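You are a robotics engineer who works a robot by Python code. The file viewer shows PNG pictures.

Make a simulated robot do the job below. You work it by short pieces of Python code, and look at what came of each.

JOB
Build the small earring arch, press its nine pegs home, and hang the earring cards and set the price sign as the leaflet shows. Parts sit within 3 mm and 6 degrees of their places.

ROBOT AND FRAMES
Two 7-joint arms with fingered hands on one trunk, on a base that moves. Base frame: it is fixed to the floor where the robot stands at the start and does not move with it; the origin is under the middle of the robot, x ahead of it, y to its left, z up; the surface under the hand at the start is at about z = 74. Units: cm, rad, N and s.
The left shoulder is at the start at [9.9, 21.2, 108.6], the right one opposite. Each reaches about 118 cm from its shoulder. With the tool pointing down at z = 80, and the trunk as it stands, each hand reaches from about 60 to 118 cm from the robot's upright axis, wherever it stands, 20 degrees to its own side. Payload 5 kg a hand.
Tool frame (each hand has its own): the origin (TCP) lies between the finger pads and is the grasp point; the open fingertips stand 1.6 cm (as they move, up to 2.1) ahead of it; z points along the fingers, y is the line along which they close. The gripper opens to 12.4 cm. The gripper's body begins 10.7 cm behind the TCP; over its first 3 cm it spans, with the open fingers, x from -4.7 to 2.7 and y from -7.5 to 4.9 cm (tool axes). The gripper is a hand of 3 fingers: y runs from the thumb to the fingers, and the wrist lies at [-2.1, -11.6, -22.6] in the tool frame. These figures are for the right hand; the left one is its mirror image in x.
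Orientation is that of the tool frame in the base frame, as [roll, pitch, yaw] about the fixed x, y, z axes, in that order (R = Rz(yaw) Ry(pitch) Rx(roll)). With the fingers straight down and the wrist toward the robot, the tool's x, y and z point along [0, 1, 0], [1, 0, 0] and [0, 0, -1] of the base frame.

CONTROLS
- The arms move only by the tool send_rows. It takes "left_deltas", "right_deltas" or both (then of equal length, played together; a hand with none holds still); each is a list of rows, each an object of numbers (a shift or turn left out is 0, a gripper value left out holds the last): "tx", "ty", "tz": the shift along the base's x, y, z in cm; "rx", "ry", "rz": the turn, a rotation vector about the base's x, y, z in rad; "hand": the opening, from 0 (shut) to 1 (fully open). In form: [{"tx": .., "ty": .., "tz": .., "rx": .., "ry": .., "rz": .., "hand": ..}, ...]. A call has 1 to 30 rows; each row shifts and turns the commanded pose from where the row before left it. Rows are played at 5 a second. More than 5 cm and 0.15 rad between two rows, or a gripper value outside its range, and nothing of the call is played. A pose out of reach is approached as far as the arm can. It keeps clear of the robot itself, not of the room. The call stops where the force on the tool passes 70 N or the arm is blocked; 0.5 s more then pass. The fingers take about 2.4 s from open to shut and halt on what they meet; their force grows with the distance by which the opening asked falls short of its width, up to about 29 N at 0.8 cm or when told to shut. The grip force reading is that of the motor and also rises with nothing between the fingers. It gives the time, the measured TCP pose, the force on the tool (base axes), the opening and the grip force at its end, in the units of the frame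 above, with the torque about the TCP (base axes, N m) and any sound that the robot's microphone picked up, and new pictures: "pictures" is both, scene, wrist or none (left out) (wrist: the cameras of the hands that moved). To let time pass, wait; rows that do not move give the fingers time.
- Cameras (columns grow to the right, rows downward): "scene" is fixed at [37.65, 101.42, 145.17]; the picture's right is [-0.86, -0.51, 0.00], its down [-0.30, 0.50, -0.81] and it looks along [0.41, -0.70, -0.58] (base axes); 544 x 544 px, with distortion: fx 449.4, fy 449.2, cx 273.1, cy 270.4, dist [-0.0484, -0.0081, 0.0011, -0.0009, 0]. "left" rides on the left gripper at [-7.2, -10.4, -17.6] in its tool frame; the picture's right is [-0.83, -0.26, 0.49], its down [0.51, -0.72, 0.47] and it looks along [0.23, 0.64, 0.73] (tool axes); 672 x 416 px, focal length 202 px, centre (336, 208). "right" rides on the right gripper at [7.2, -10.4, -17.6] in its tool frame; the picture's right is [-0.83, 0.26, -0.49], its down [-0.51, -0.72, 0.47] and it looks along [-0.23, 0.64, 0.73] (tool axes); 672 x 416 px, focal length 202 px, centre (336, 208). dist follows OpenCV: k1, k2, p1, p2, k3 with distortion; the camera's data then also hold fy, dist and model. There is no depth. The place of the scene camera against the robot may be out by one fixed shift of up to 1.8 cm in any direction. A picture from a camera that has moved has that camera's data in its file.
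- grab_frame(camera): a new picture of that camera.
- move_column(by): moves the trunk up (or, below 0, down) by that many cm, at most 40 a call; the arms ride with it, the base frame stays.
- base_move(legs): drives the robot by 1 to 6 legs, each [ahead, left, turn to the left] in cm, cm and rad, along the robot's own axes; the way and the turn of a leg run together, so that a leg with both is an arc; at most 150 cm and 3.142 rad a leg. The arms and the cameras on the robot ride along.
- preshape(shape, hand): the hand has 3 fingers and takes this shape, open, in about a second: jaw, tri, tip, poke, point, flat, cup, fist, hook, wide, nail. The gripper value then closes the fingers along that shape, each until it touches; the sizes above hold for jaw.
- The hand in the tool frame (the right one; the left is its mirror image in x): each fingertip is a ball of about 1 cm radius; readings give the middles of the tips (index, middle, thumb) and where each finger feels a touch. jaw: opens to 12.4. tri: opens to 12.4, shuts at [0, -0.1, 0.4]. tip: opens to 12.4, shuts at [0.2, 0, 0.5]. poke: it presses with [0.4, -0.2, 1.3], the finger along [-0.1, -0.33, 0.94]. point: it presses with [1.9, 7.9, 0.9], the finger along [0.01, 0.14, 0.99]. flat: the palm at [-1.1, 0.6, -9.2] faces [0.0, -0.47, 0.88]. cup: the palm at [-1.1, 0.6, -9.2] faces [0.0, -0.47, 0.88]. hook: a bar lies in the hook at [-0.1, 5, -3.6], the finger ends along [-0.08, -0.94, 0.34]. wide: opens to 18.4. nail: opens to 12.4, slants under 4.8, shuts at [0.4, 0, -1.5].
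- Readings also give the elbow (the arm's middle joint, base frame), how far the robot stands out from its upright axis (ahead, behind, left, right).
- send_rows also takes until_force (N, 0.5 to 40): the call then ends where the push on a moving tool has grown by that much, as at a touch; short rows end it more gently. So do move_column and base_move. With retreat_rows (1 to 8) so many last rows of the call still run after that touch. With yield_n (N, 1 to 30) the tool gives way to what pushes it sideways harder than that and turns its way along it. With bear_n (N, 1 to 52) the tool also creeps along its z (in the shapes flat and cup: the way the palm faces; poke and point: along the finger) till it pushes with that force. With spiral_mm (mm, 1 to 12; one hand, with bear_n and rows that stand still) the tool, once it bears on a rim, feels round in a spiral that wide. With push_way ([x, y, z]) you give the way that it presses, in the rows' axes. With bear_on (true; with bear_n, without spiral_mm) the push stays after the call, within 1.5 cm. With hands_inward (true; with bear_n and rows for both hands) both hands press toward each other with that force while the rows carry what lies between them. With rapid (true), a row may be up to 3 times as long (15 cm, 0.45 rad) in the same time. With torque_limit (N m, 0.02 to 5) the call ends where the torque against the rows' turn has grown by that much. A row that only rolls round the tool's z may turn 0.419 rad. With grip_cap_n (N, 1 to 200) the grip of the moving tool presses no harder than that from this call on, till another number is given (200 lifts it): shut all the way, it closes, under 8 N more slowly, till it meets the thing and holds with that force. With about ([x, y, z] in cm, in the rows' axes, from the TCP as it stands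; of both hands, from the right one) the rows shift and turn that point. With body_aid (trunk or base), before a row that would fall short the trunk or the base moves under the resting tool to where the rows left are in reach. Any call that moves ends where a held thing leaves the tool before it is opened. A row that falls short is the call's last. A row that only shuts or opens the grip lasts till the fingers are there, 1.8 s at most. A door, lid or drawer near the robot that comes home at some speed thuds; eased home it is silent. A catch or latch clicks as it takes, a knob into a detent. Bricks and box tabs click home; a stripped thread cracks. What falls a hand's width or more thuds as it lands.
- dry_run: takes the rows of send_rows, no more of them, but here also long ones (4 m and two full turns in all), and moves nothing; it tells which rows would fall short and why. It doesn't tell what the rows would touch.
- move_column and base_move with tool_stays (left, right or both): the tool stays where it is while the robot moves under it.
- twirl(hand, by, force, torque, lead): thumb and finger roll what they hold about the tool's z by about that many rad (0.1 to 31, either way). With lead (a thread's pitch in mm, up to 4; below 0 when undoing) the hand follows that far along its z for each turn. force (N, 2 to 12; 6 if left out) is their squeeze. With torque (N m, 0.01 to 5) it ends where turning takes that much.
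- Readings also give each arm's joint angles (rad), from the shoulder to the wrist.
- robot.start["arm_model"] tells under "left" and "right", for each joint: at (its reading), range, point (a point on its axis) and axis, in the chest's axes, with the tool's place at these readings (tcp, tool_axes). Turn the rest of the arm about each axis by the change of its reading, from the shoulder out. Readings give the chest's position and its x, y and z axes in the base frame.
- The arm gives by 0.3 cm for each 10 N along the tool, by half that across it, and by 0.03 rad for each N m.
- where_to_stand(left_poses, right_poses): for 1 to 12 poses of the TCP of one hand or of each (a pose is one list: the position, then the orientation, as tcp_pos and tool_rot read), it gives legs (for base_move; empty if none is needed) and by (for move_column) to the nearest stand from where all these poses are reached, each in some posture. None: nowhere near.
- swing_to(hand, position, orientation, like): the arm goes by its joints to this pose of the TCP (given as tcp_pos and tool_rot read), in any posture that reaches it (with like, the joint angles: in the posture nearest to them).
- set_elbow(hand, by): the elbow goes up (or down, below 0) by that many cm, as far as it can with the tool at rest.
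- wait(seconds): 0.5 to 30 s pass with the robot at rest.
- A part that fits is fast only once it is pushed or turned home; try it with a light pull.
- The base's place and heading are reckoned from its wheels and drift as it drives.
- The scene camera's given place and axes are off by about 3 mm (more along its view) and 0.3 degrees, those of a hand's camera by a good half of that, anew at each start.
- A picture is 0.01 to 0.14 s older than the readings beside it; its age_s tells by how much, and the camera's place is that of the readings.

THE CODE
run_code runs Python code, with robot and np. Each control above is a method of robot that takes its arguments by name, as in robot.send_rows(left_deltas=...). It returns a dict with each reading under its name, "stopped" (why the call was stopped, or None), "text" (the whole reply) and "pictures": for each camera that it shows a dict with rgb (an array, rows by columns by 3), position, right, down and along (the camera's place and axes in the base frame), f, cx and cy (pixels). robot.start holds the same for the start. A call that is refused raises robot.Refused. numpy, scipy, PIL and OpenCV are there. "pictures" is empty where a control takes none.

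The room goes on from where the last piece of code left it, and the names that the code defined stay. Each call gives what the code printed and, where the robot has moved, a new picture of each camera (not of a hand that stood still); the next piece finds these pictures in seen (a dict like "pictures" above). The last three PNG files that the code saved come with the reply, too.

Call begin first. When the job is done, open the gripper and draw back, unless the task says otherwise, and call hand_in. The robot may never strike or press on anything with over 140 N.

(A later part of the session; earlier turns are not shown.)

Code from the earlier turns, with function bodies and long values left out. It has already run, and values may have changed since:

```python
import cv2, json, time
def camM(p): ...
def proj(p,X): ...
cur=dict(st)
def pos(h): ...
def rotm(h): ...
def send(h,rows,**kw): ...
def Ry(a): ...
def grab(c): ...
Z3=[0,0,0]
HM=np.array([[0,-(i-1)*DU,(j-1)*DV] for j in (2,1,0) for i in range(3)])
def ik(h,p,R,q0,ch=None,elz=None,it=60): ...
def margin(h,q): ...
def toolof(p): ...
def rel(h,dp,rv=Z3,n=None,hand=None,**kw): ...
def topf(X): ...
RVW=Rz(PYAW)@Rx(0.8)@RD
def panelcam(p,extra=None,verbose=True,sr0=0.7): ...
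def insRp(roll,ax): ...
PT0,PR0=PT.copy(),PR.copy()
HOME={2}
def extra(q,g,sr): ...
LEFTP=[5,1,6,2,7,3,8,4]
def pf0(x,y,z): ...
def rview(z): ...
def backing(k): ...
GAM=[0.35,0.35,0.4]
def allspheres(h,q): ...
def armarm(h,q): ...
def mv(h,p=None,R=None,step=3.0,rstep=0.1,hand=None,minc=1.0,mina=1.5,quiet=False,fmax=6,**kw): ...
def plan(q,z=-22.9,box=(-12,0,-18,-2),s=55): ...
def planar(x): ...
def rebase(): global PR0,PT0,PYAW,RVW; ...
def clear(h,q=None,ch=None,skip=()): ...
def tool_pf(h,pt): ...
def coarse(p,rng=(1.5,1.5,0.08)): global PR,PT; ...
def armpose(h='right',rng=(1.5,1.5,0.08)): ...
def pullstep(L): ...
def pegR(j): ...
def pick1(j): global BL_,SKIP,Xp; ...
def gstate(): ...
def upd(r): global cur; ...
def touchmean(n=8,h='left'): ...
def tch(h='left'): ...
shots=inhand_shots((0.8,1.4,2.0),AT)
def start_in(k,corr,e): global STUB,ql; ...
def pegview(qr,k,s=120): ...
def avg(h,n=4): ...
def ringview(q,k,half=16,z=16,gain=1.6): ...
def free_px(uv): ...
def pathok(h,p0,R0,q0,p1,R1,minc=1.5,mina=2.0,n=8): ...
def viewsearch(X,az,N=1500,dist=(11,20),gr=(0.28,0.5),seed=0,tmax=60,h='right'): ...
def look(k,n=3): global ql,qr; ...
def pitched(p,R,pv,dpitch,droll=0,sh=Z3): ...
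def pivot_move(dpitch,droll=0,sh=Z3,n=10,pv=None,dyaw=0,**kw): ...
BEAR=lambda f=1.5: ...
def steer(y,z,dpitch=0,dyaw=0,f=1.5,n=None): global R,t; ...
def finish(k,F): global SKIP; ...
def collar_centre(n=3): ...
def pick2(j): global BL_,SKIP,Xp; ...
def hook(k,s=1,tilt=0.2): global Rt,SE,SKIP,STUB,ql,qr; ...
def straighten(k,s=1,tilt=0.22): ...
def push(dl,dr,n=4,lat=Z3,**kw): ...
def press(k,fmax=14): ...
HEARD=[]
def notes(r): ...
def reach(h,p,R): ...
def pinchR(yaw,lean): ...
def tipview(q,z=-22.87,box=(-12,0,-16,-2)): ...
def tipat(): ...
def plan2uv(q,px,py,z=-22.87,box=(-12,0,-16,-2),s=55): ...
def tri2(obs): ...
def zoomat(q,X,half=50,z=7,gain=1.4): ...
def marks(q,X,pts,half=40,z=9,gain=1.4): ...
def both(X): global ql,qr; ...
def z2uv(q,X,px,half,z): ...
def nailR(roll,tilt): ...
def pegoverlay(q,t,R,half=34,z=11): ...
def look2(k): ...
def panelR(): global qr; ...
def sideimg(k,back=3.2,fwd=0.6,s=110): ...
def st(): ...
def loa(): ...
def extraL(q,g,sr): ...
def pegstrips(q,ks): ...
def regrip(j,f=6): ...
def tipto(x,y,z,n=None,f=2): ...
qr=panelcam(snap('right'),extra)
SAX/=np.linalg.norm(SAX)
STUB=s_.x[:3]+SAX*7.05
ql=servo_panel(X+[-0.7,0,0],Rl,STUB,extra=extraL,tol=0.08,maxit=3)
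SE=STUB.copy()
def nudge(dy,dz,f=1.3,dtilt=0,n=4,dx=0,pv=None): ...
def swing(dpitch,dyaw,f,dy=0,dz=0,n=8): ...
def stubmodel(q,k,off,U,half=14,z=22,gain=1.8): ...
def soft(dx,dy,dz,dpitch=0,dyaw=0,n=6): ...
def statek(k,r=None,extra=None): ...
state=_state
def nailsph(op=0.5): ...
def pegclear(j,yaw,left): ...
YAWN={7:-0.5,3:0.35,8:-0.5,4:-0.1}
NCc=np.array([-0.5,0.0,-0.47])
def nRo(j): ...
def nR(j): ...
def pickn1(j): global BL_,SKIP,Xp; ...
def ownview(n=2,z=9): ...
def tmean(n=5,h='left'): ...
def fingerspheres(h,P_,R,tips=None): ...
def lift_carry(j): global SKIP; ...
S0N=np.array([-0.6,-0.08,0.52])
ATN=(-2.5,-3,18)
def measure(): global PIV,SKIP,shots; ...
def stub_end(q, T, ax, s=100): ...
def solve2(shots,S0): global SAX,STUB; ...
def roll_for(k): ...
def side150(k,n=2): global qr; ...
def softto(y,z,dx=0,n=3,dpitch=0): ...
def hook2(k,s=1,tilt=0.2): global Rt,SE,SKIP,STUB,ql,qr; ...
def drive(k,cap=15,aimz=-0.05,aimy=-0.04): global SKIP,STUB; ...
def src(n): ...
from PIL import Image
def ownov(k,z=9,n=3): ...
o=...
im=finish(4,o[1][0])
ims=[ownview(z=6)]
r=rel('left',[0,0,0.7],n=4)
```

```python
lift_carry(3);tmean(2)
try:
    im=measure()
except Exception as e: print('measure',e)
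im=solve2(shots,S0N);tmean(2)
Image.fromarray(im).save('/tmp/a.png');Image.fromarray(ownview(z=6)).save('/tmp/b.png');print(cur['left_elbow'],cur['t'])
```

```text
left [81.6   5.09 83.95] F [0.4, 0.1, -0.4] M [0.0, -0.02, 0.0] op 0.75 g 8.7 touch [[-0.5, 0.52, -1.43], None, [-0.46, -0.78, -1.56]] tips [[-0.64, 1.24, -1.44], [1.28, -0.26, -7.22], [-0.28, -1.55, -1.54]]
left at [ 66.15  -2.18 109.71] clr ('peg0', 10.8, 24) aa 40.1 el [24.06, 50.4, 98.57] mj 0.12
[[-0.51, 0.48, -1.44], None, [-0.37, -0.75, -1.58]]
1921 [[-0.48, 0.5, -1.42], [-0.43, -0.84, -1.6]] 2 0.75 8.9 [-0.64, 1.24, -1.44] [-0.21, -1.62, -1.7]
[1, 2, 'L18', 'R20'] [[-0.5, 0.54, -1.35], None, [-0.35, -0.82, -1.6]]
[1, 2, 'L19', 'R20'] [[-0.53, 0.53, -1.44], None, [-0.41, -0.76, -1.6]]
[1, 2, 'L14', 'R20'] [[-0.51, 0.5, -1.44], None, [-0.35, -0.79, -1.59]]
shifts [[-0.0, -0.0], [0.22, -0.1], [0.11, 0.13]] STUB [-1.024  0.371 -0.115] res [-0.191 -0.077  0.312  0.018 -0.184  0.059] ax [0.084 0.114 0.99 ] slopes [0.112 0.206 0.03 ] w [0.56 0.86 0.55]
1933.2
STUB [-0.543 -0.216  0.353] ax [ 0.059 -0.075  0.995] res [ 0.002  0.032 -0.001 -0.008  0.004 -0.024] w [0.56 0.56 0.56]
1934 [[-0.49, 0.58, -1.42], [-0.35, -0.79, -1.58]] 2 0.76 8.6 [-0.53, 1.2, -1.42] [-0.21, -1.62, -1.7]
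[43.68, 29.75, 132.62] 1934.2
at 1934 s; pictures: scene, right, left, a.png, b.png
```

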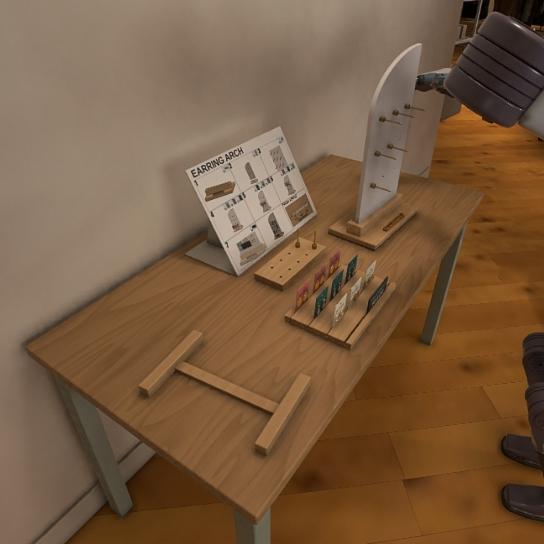

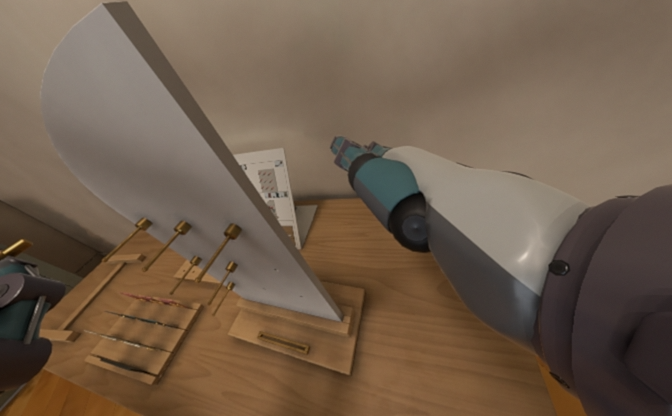

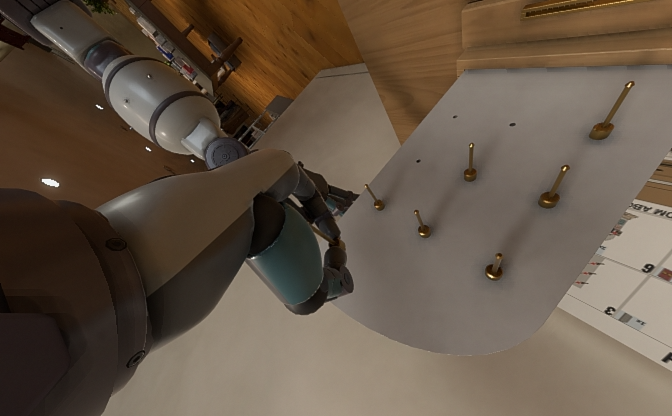

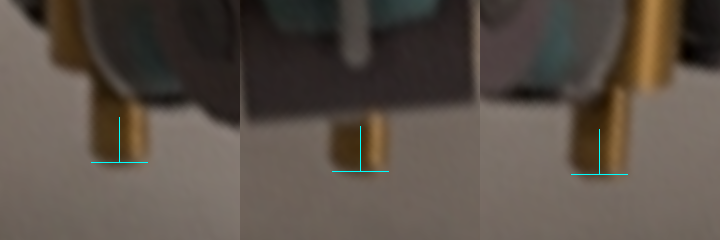

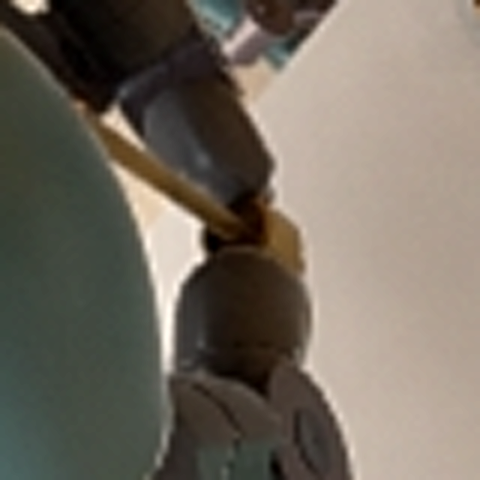

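```python
def ownaxis(S,ax,z=9,n=3):
    p=avg('left',n);t=pos('left');R=rotm('left')
    im=np.clip(cv2.resize(p['rgb'][205:285,295:375],None,fx=z,fy=z,interpolation=cv2.INTER_CUBIC)*1.8,0,255).astype(np.uint8)
    def P(X):
        uv=proj(p,t+R@np.array(X,float))[0];return (int((uv[0]-295+0.5)*z),int((uv[1]-205+0.5)*z))
    for s in np.linspace(0,6.95,30): cv2.circle(im,P(S-ax*s),1,(0,255,255),-1)
    e1=np.cross(ax,[0,1,0]);e1/=np.linalg.norm(e1);e2=np.cross(ax,e1)
    for s,r_,c in ((0,0.28,(255,0,255)),(0.85,0.675,(0,255,255)),(2.02,0.675,(0,255,0))):
        for a in np.linspace(0,2*np.pi,24,endpoint=False): cv2.circle(im,P(S-ax*s+r_*(np.cos(a)*e1+np.sin(a)*e2)),1,c,-1)
    T=S-ax*5.5
    cv2.arrowedLine(im,P(T),P(T+[0.5,0,0]),(255,0,0),1);cv2.arrowedLine(im,P(T),P(T+[0,0.5,0]),(0,255,0),1)
    return im
Image.fromarray(ownaxis(STUB,SAX)).save('/tmp/a.png')
```

```text
at 1934 s; pictures: a.png
```

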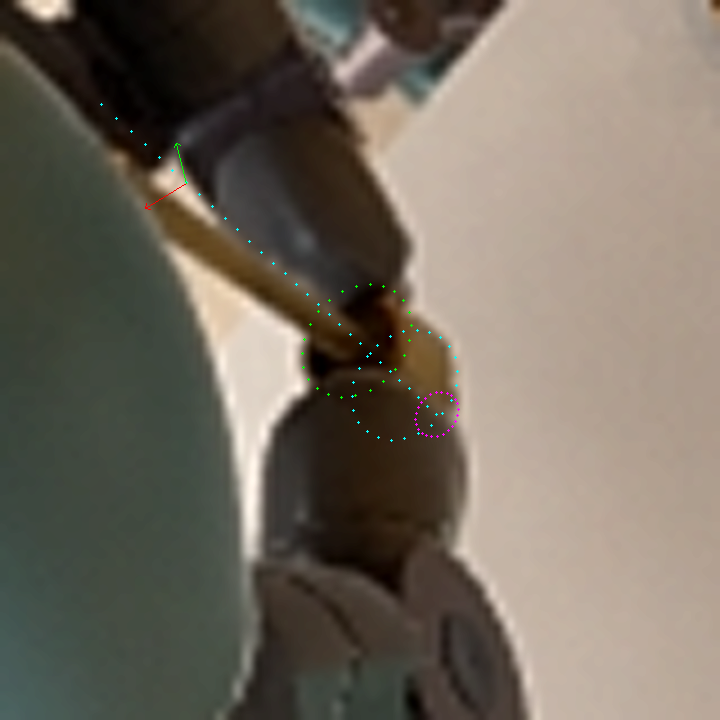

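```python
SAX=np.array([0.015,-0.05,1.]);SAX/=np.linalg.norm(SAX)
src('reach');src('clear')
SKIP={'panel'}
for kk in (7,5,8):
  for s in (1,-1):
    for dx in (-7.2,0):
        Rt=Ry(-s*0.2)@insRp(2.05,SAX);p=pf0(*(HM[kk]+[dx,0,0]-Rt@STUB))
        q,e,_=ik('left',p,PR0@Rt,np.array(cur['left_joint angles']),it=60)
        print(kk,s,dx,np.round(e,3),margin('left',q).min().round(2),clear('left',q))
```

```text
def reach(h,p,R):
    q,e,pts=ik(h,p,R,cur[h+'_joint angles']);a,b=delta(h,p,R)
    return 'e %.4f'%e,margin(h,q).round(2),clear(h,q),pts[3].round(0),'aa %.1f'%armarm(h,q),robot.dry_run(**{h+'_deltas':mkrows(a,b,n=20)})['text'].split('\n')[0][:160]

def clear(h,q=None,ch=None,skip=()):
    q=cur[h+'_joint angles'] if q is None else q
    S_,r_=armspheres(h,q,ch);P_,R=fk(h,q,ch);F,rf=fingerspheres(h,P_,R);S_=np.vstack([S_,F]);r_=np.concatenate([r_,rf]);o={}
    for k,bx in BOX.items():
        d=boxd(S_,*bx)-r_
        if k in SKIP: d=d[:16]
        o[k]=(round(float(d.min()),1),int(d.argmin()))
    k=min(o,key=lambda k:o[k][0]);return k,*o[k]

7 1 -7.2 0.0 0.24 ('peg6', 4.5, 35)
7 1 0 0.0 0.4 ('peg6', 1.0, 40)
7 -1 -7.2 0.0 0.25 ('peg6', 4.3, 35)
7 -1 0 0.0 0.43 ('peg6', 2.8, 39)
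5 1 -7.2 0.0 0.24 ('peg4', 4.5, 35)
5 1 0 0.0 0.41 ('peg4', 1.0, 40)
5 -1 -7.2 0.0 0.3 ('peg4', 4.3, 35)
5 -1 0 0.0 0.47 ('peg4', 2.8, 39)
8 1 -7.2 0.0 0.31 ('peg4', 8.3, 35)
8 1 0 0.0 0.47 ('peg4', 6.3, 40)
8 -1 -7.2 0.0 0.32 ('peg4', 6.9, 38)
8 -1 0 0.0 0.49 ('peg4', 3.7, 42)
at 1934 s; pictures: none, as the robot has not moved
```

```python
k=7;s=-1;HEARD.clear()
im=hook2(k,s);Image.fromarray(im).save('/tmp/a.png');Image.fromarray(ownov(k,z=6)).save('/tmp/b.png')
```

```text
left at [ 70.25 -25.5   90.57] clr ('peg6', 2.7, 39) aa 15.0 el [48.58, 29.7, 116.23] mj 0.4
servo err [ 0.018  0.061 -0.022] [-2.9 -1.7  1.2] 1 sd [0.039 0.01  0.013]
[4, 6, 'L11']
stub meas [-0.217  0.047  0.493] e [0.194 0.252 0.948]
depth [-0.27  0.04 -0.33] FL [-0.2 -0.5 -0.1] FR [-0.2 -0.5  0.3] lean [-7.  3.] sh [ 0.34 -0.06] op 0.77 touch [[-0.48, 0.53, -1.38], None, [-0.42, -0.81, -1.52]]
depth [-0.26  0.04 -0.21] FL [-0.1 -0.9 -0.4] FR [-1.1  0.  -0.4] lean [-7.  7.] sh [0.21 0.01] op 0.77 touch [[-0.54, 0.59, -1.41], None, [-0.4, -0.83, -1.59]]
depth [-0.23 -0.03 -0.1 ] FL [-0.5 -0.2  0.5] FR [-0.3 -1.2 -0.4] lean [-7.  8.] sh [ 0.25 -0.16] op 0.77 touch [[-0.49, 0.51, -1.49], None, [-0.34, -0.82, -1.56]]
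depth [-0.11 -0.04 -0.04] FL [ 0. -1. -1.] FR [ 0.4 -0.1 -0.3] lean [-8.  2.] sh [ 0.21 -0.1 ] op 0.77 touch [[-0.57, 0.5, -1.33], None, [-0.39, -0.81, -1.6]]
depth [-0.39  0.05  0.22] FL [-0.6 -0.3 -0.1] FR [-0.2 -0.3  0.2] lean [-7. 10.] sh [0.42 0.06] op 0.77 touch [[-0.43, 0.63, -1.39], None, [-0.37, -0.79, -1.62]]
1952.5
at 1953 s; pictures: scene, right, left, a.png, b.png
```

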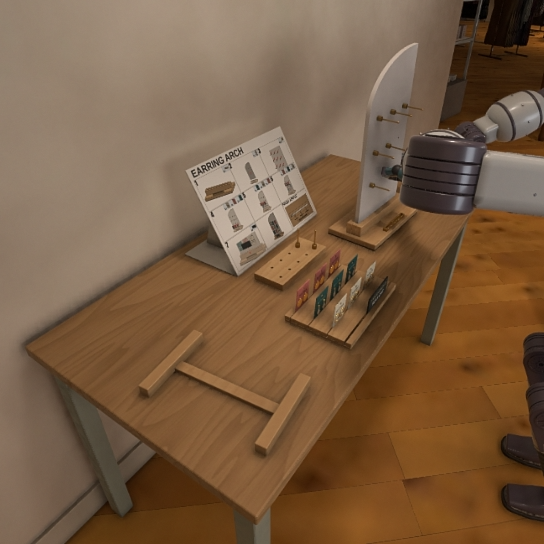

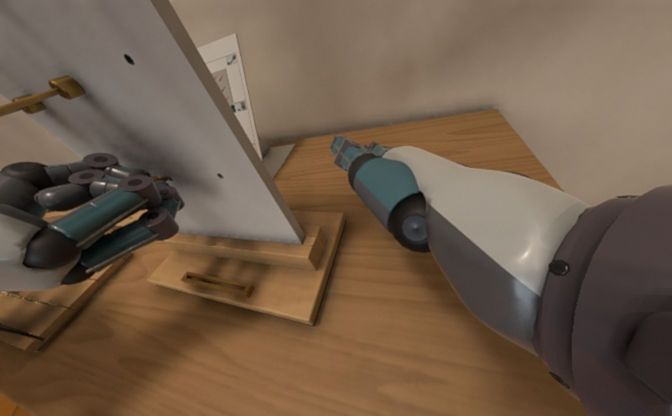

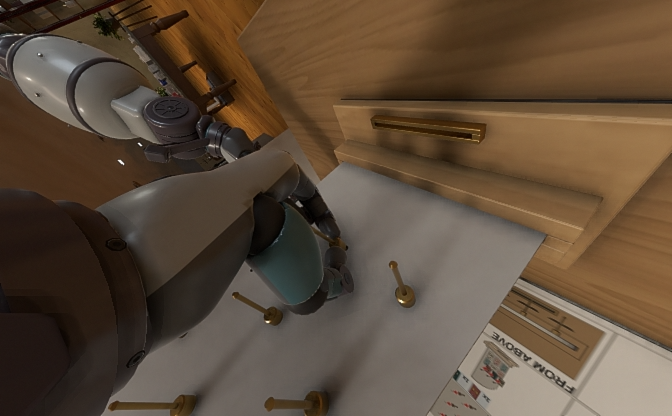

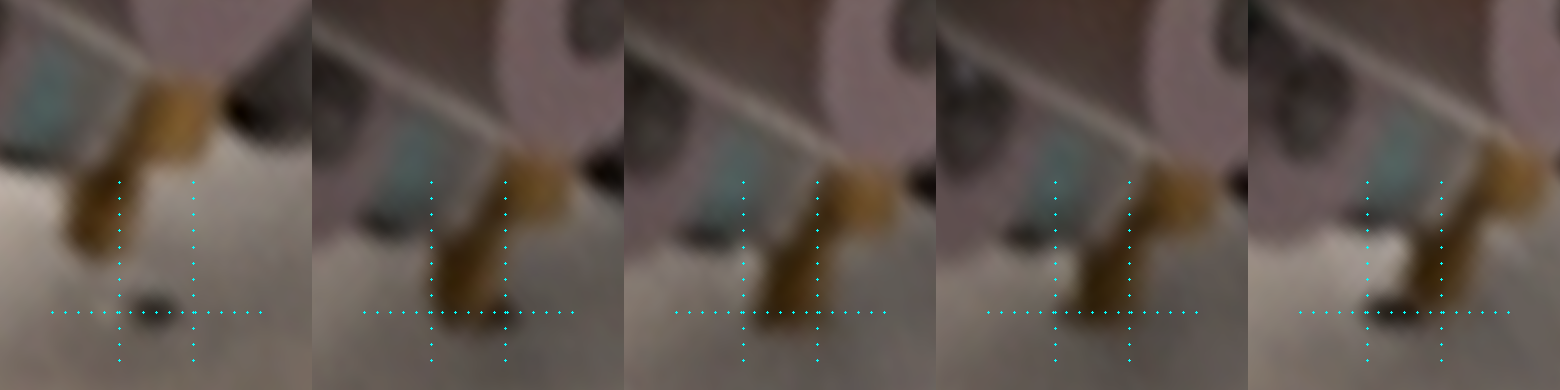

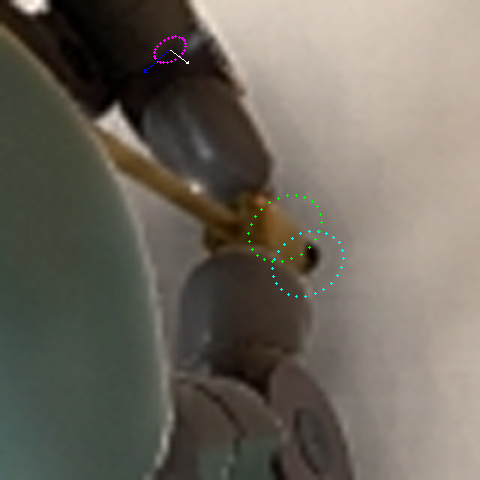

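```python
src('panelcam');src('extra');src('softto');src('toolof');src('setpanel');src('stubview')
p=avg('left',6)
Image.fromarray(ownaxis(SE,SAX,z=12,n=6)).save('/tmp/a.png')
for i in range(5):
    q=panelcam(avg('left',2),extra,verbose=False);t,R=toolof(q);print((t+R@SE-HM[7]).round(2),extra.used)
print(topf(pos('left')+rotm('left')@SE)-HM[7])
```

```text
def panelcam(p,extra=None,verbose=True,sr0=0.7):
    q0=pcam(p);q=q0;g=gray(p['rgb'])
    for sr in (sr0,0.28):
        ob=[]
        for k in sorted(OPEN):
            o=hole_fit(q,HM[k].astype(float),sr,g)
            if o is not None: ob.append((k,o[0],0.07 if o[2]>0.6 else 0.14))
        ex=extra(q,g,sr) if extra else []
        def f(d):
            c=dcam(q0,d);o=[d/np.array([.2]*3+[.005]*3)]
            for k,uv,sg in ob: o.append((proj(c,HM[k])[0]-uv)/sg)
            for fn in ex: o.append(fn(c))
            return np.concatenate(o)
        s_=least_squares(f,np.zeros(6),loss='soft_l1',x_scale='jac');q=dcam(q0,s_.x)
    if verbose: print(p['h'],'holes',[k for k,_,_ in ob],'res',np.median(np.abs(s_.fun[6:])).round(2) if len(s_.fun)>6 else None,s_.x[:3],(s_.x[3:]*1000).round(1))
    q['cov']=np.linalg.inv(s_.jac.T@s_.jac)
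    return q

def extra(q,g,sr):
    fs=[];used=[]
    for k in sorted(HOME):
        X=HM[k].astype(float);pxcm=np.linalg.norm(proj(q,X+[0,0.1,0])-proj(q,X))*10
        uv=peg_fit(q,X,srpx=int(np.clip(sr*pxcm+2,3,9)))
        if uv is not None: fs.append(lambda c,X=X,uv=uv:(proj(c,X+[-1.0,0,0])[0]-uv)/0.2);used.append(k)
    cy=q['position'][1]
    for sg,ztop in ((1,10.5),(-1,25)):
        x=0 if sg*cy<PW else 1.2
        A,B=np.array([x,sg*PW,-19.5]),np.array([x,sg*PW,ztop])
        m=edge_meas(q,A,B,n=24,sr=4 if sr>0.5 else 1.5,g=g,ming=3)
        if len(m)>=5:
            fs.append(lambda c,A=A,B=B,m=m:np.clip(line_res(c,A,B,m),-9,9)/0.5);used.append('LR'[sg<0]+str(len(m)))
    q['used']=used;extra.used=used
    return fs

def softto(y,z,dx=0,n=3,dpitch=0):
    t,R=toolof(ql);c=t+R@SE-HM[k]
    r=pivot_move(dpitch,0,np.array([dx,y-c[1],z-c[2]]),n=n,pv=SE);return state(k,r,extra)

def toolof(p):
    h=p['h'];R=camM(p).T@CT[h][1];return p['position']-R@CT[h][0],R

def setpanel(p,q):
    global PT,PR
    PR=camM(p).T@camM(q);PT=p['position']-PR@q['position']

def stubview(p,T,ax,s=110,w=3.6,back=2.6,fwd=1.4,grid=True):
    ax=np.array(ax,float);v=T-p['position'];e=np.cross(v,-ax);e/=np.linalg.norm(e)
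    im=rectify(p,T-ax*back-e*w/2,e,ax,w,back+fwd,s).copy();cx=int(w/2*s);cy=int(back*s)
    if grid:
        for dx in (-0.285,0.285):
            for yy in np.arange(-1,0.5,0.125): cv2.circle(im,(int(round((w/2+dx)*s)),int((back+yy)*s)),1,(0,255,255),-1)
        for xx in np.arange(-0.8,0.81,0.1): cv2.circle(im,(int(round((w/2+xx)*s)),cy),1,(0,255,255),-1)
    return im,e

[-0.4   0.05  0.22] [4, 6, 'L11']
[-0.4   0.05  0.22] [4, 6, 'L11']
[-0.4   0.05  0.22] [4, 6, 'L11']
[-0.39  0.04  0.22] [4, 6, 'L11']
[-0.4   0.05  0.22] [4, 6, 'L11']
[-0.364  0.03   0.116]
at 1953 s; pictures: a.png
```

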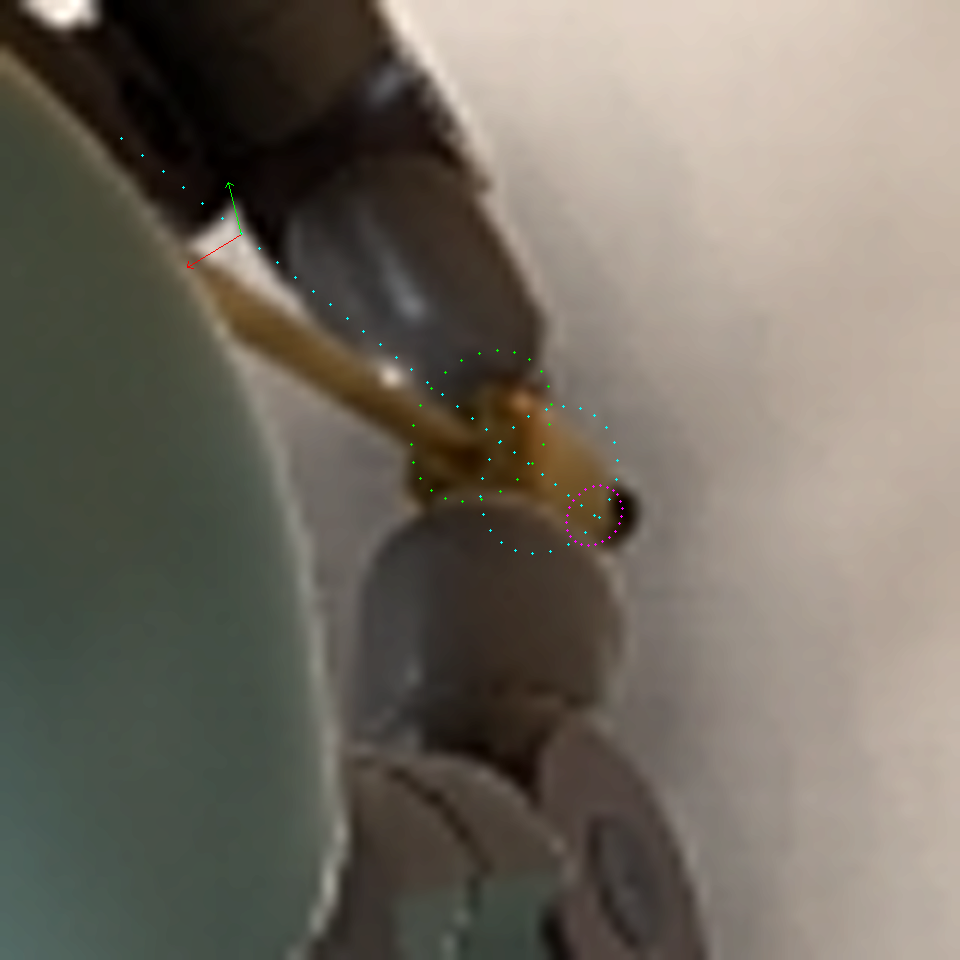

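```python
SAX=np.array([-0.085,-0.05,1.]);SAX/=np.linalg.norm(SAX)
def holeray(uv,k):
    p=grab('left');q=panelcam(p,extra,verbose=False);d=camM(q).T@np.array([(uv[0]-q['cx'])/q['f'],(uv[1]-q['cy'])/q['f'],1.])
    X=q['position']-d*q['position'][0]/d[0];return X-HM[k]
print('hole seen at',holeray((295+613/12-0.5,205+515/12-0.5),7))
o=softto(0,-0.15,dx=-0.1,n=6,dpitch=0.1);t,R=toolof(ql);print(R@SAX)
ims=[side150(k,3)];T=t+R@SE;m0,m1,wd,e,im,tg=stub_end(qr,T,R@SAX);print(m0,m1,wd,e)
Image.fromarray(np.hstack(ims)).save('/tmp/a.png');Image.fromarray(ownaxis(SE,SAX,z=10,n=4)).save('/tmp/b.png');print(extra.used,qr['used'])
```

```text
hole seen at [ 0.    -0.111 -0.067]
depth [-0.09 -0.08 -0.17] FL [-0.5  0.1  0.2] FR [-0.1 -0.9  0.8] lean [-9.  0.] sh [-0.08 -0.05] op 0.78 touch [[-0.46, 0.52, -1.43], None, [-0.44, -0.77, -1.49]]
[ 0.982  0.039 -0.183]
0.24578086936901355 -0.018598501664909006 0.5320737548749118 [0.169 0.234 0.957]
[4, 'L7', 'R10'] ['L11', 'R10']
at 1955 s; pictures: scene, left, a.png, b.png
```

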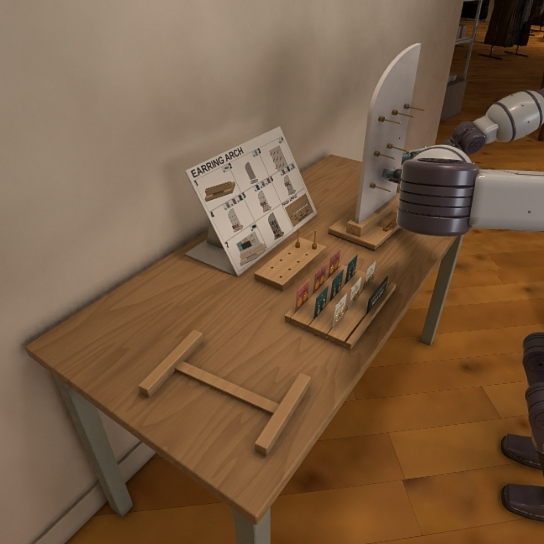

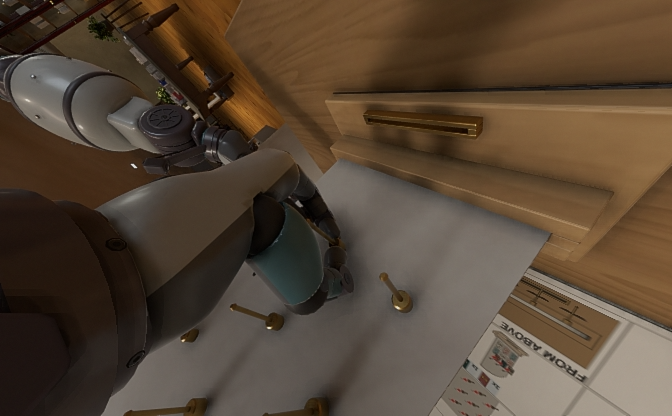

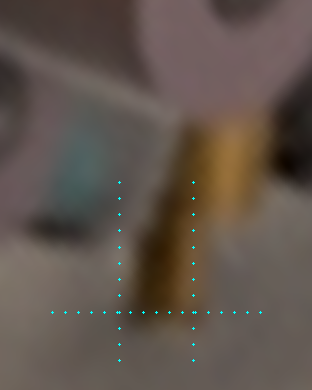

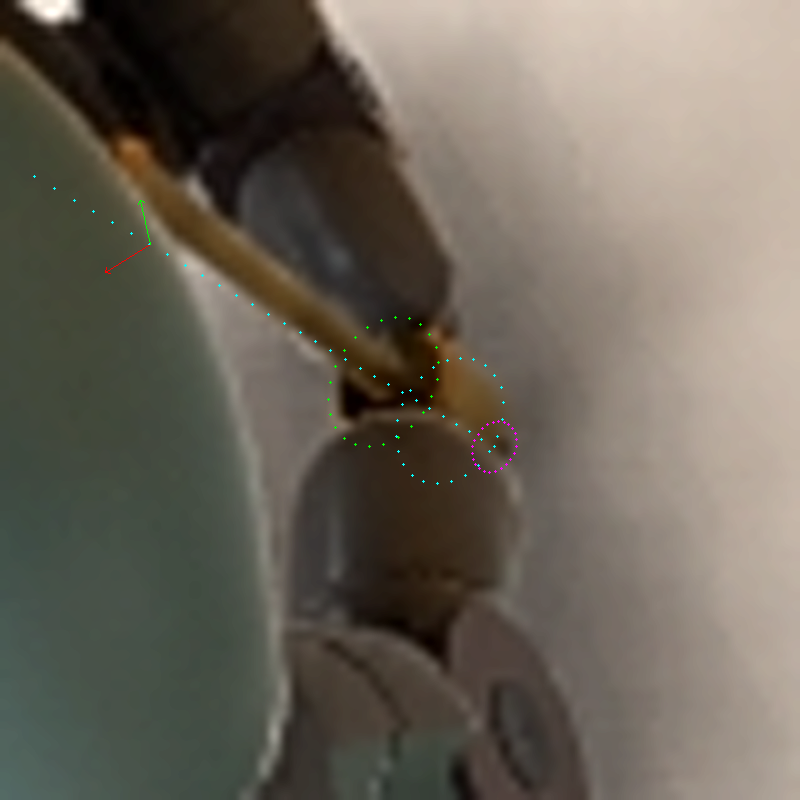

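```python
SAX=np.array([0.0,-0.05,1.]);SAX/=np.linalg.norm(SAX);SE=SE+[0.17,0,0];print(SE)
ims=[];im2=[]
r=pivot_move(0,0,Z3,n=4,pv=SE,**BEAR(1.3));o=state(k,r,extra);ims.append(side150(k,3));im2.append(ownaxis(SE,SAX,z=6))
r=pivot_move(0.04,0,Z3,n=6,pv=SE,**BEAR(1.5));o=state(k,r,extra);ims.append(side150(k,3));im2.append(ownaxis(SE,SAX,z=6))
t,R=toolof(ql);print(t+R@SE-HM[k],R@SAX)
Image.fromarray(np.hstack(ims)).save('/tmp/a.png');Image.fromarray(np.hstack(im2)).save('/tmp/b.png')
```

```text
[-0.533 -0.073  0.41 ]
depth [-0.1  -0.08 -0.18] FL [-0.1  1.   0.3] FR [0.2 0.4 0.3] lean [-8.  4.] sh [ 0.29 -0.04] op 0.78 touch [[-0.53, 0.49, -1.46], None, [-0.37, -0.8, -1.63]]
depth [-0.26 -0.03 -0.2 ] FL [-0.2 -0.1  0.6] FR [ 0.1 -0.5 -0. ] lean [-4. 14.] sh [ 0.61 -0.15] op 0.78 touch [[-0.52, 0.68, -1.55], None, [-0.41, -0.83, -1.55]]
[-0.247 -0.112 -0.045] [ 0.998 -0.013 -0.064]
at 1959 s; pictures: scene, left, a.png, b.png
```

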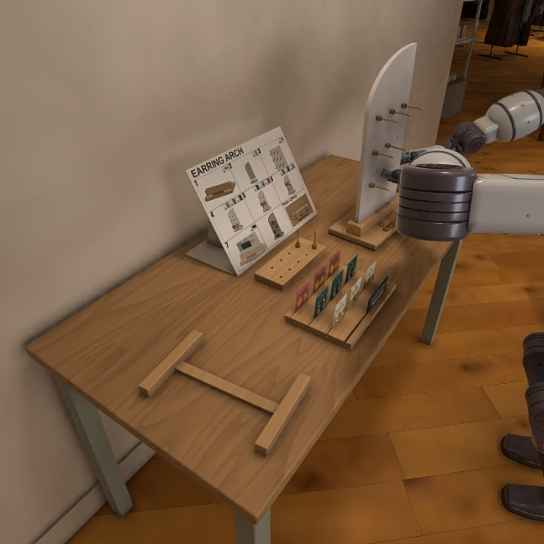

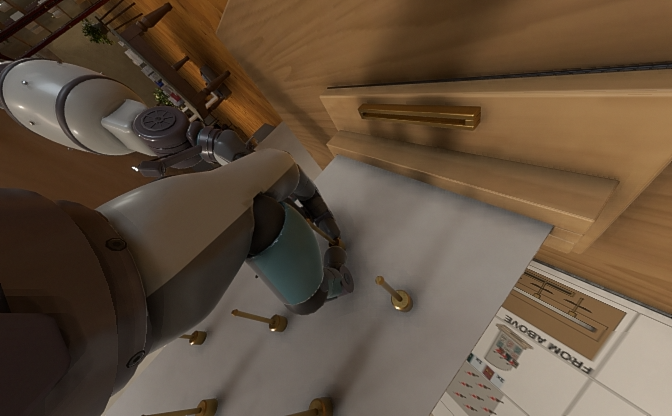

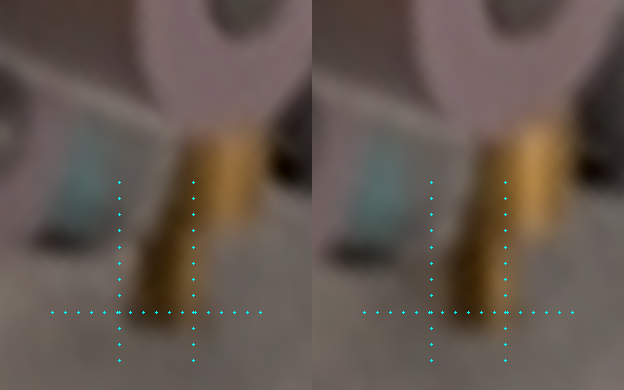

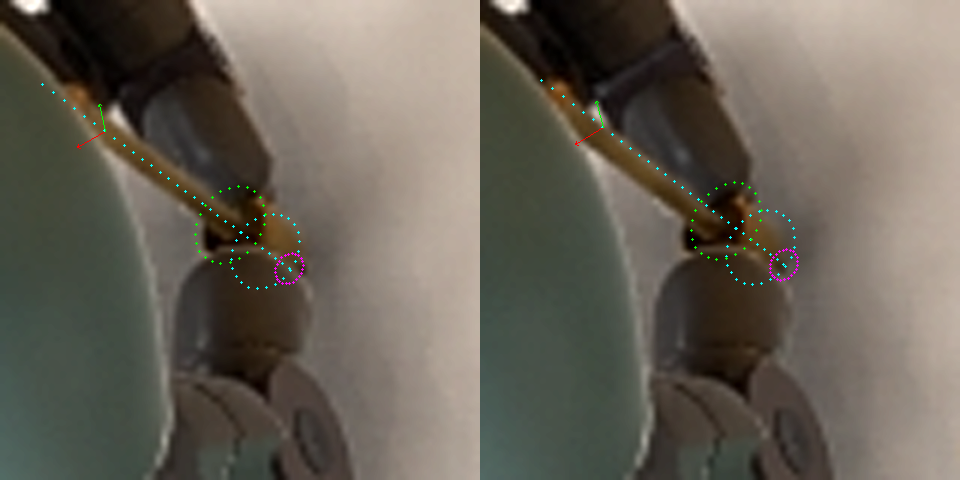

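```python
ims=[];im2=[]
def kin(): 
    c=(pos('left')+rotm('left')@SE-PT0)@PR0-HM[k];print('kin',c.round(2),'F',(np.array(cur['left_wrist_force'])@PR0).round(1),tch());return c
kin()
for dp,f in ((0.03,2.0),(0.03,2.5)):
    r=pivot_move(dp,0,Z3,n=8,pv=SE,**BEAR(f));r=upd(robot.wait(seconds=0.5));kin();print((np.array(r['left_mean force'])@PR0).round(1));ims.append(side150(k,3));im2.append(ownaxis(SE,SAX,z=6))
Image.fromarray(np.hstack(ims)).save('/tmp/a.png');Image.fromarray(np.hstack(im2)).save('/tmp/b.png')
```

```text
kin [ 0.48 -0.06 -0.15] F [-0.2 -0.1  0.6] [[-0.52, 0.68, -1.55], None, [-0.41, -0.83, -1.55]]
kin [ 0.71 -0.2  -0.  ] F [-1.5 -0.2  0.4] [[-0.43, 0.57, -1.52], None, [-0.43, -0.81, -1.71]]
[-2.6  0.  -0.3]
kin [ 0.71 -0.16  0.01] F [-1.8 -0.6 -0.8] [[-0.42, 0.54, -1.18], None, [-0.37, -0.77, -1.68]]
[-2.5 -1.1 -0.3]
at 1965 s; pictures: scene, left, a.png, b.png
```

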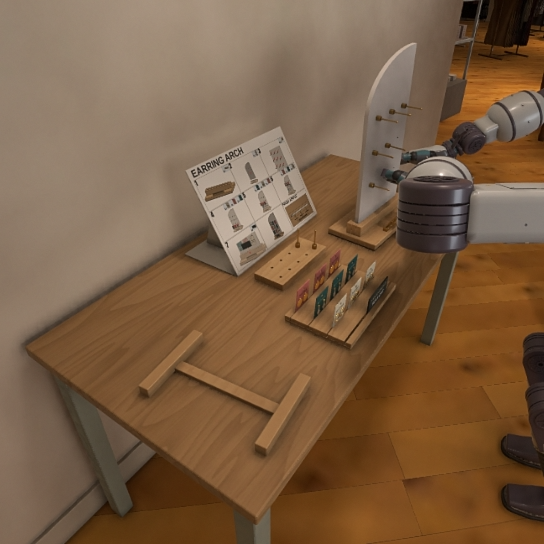

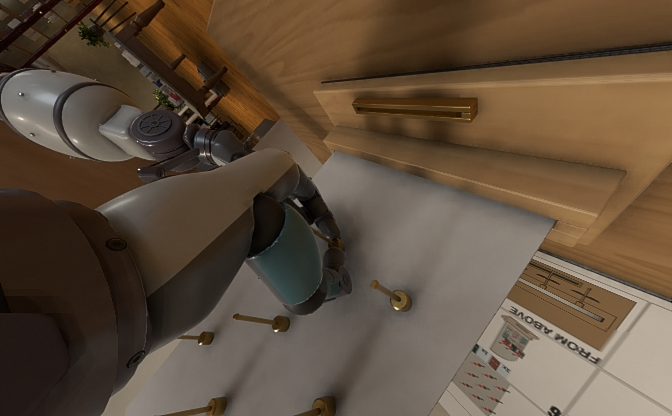

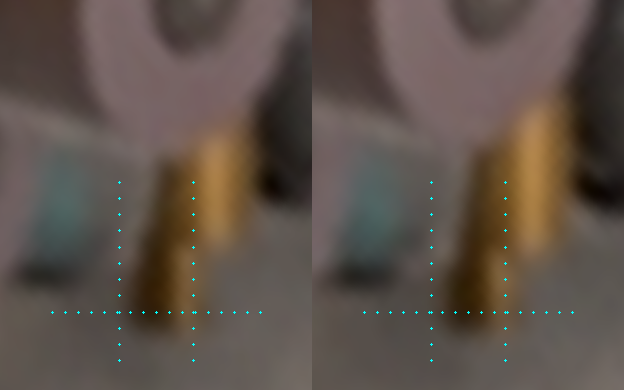

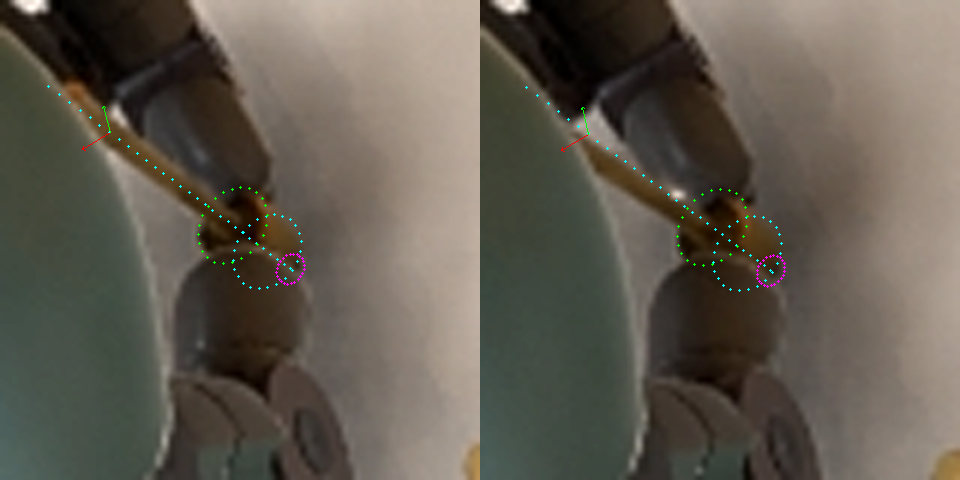

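```python
ims=[];im2=[]
for dz in (-0.08,-0.08):
    r=pivot_move(0,0,np.array([0,0.02,dz]),n=5,pv=SE,**BEAR(2.2));r=upd(robot.wait(seconds=0.5));kin();print((np.array(r['left_mean force'])@PR0).round(1));ims.append(side150(k,3));im2.append(ownov(k,z=6))
Image.fromarray(np.hstack(ims)).save('/tmp/a.png');Image.fromarray(np.hstack(im2)).save('/tmp/b.png');print(extra.used)
```

```text
kin [ 0.67 -0.07 -0.01] F [-1.8  1.3  0.2] [[-0.55, 0.44, -1.53], None, [-0.43, -0.82, -1.56]]
[-1.5  0.9  0.2]
kin [ 0.76 -0.   -0.21] F [-0.9 -0.5  0.8] [[-0.54, 0.44, -1.51], None, [-0.39, -0.78, -1.68]]
[-1.7 -0.1  0.8]
[4, 6, 'L11', 'R6']
at 1969 s; pictures: scene, a.png, b.png
```

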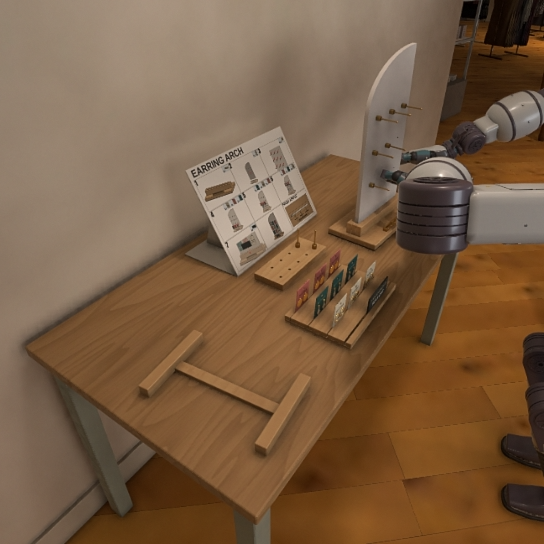

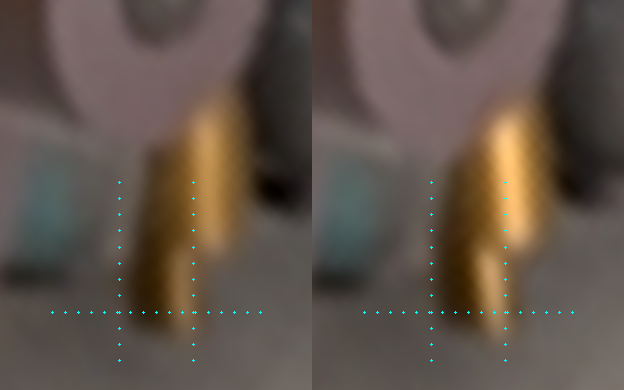

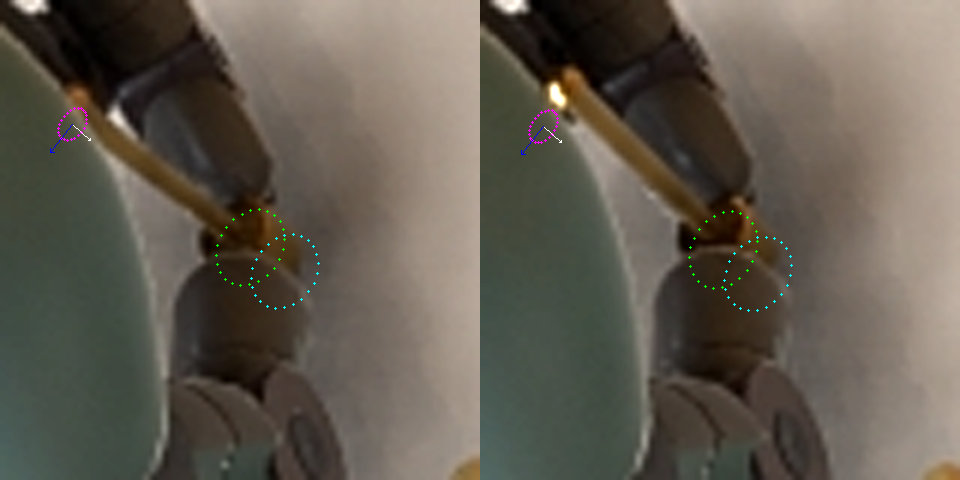

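```python
ims=[];im2=[]
for dz in (0.1,0.08):
    r=pivot_move(0,0,np.array([0,-0.03,dz]),n=5,pv=SE,**BEAR(2.8));r=upd(robot.wait(seconds=0.5));kin();print((np.array(r['left_mean force'])@PR0).round(1));ims.append(side150(k,3));im2.append(ownov(k,z=6))
Image.fromarray(np.hstack(ims)).save('/tmp/a.png');Image.fromarray(np.hstack(im2)).save('/tmp/b.png');print(extra.used)
```

```text
kin [ 0.78 -0.02 -0.19] F [-2.8 -0.2  0.6] [[-0.43, 0.51, -1.46], None, [-0.4, -0.84, -1.73]]
[-2.9  0.2  0.5]
kin [ 0.76 -0.22  0.  ] F [-1.9 -1.1  1. ] [[-0.54, 0.5, -1.5], None, [-0.5, -0.75, -1.65]]
[-3.   0.5  0.1]
[4, 6, 'L11', 'R7']
at 1973 s; pictures: scene, a.png, b.png
```

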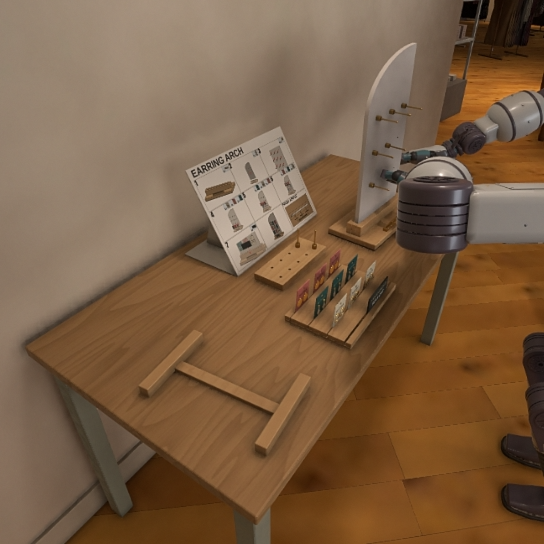

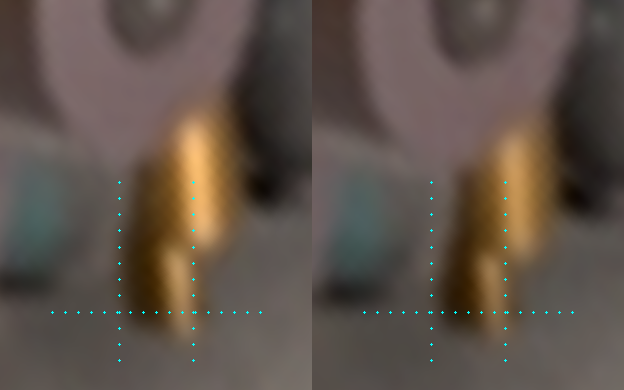

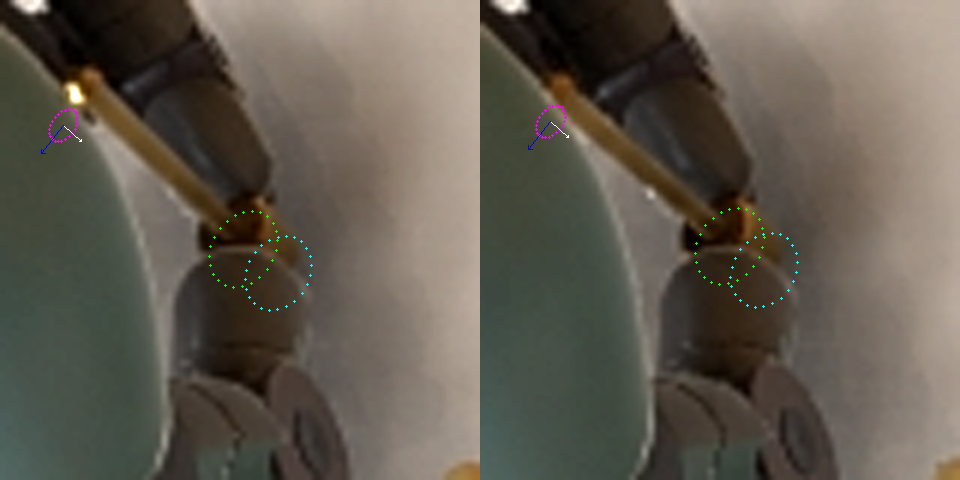

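```python
r=pivot_move(0,0,np.array([0,0.02,0.07]),n=5,pv=SE,**BEAR(3));r=upd(robot.wait(seconds=0.5));kin();print((np.array(r['left_mean force'])@PR0).round(1));ims=[side150(k,3)];im2=[ownov(k,z=6)]
STUB=SE.copy()
SKIP=set();mv('right',pf0(3,-22,max(HM[k][2]-10,-15)),RVW,quiet=True)
SKIP={'panel'};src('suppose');print(GAM)
backing(k);im2.append(ownov(k,z=6))
Image.fromarray(np.hstack(ims)).save('/tmp/a.png');Image.fromarray(np.hstack(im2)).save('/tmp/b.png');print(extra.used)
```

```text
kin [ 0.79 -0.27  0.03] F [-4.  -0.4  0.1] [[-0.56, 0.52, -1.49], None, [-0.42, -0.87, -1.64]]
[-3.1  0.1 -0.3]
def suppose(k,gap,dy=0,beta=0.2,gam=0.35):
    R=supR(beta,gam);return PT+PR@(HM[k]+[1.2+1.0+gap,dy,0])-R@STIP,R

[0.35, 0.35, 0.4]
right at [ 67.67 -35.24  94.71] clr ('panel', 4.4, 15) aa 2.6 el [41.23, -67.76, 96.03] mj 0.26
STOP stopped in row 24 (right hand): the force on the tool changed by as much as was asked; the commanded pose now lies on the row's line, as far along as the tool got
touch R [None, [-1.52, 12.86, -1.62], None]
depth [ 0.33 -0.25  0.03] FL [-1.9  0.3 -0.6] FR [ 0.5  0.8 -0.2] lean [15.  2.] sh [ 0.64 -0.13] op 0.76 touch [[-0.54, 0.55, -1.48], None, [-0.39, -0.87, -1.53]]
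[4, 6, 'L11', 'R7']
at 1990 s; pictures: scene, right, a.png, b.png
```

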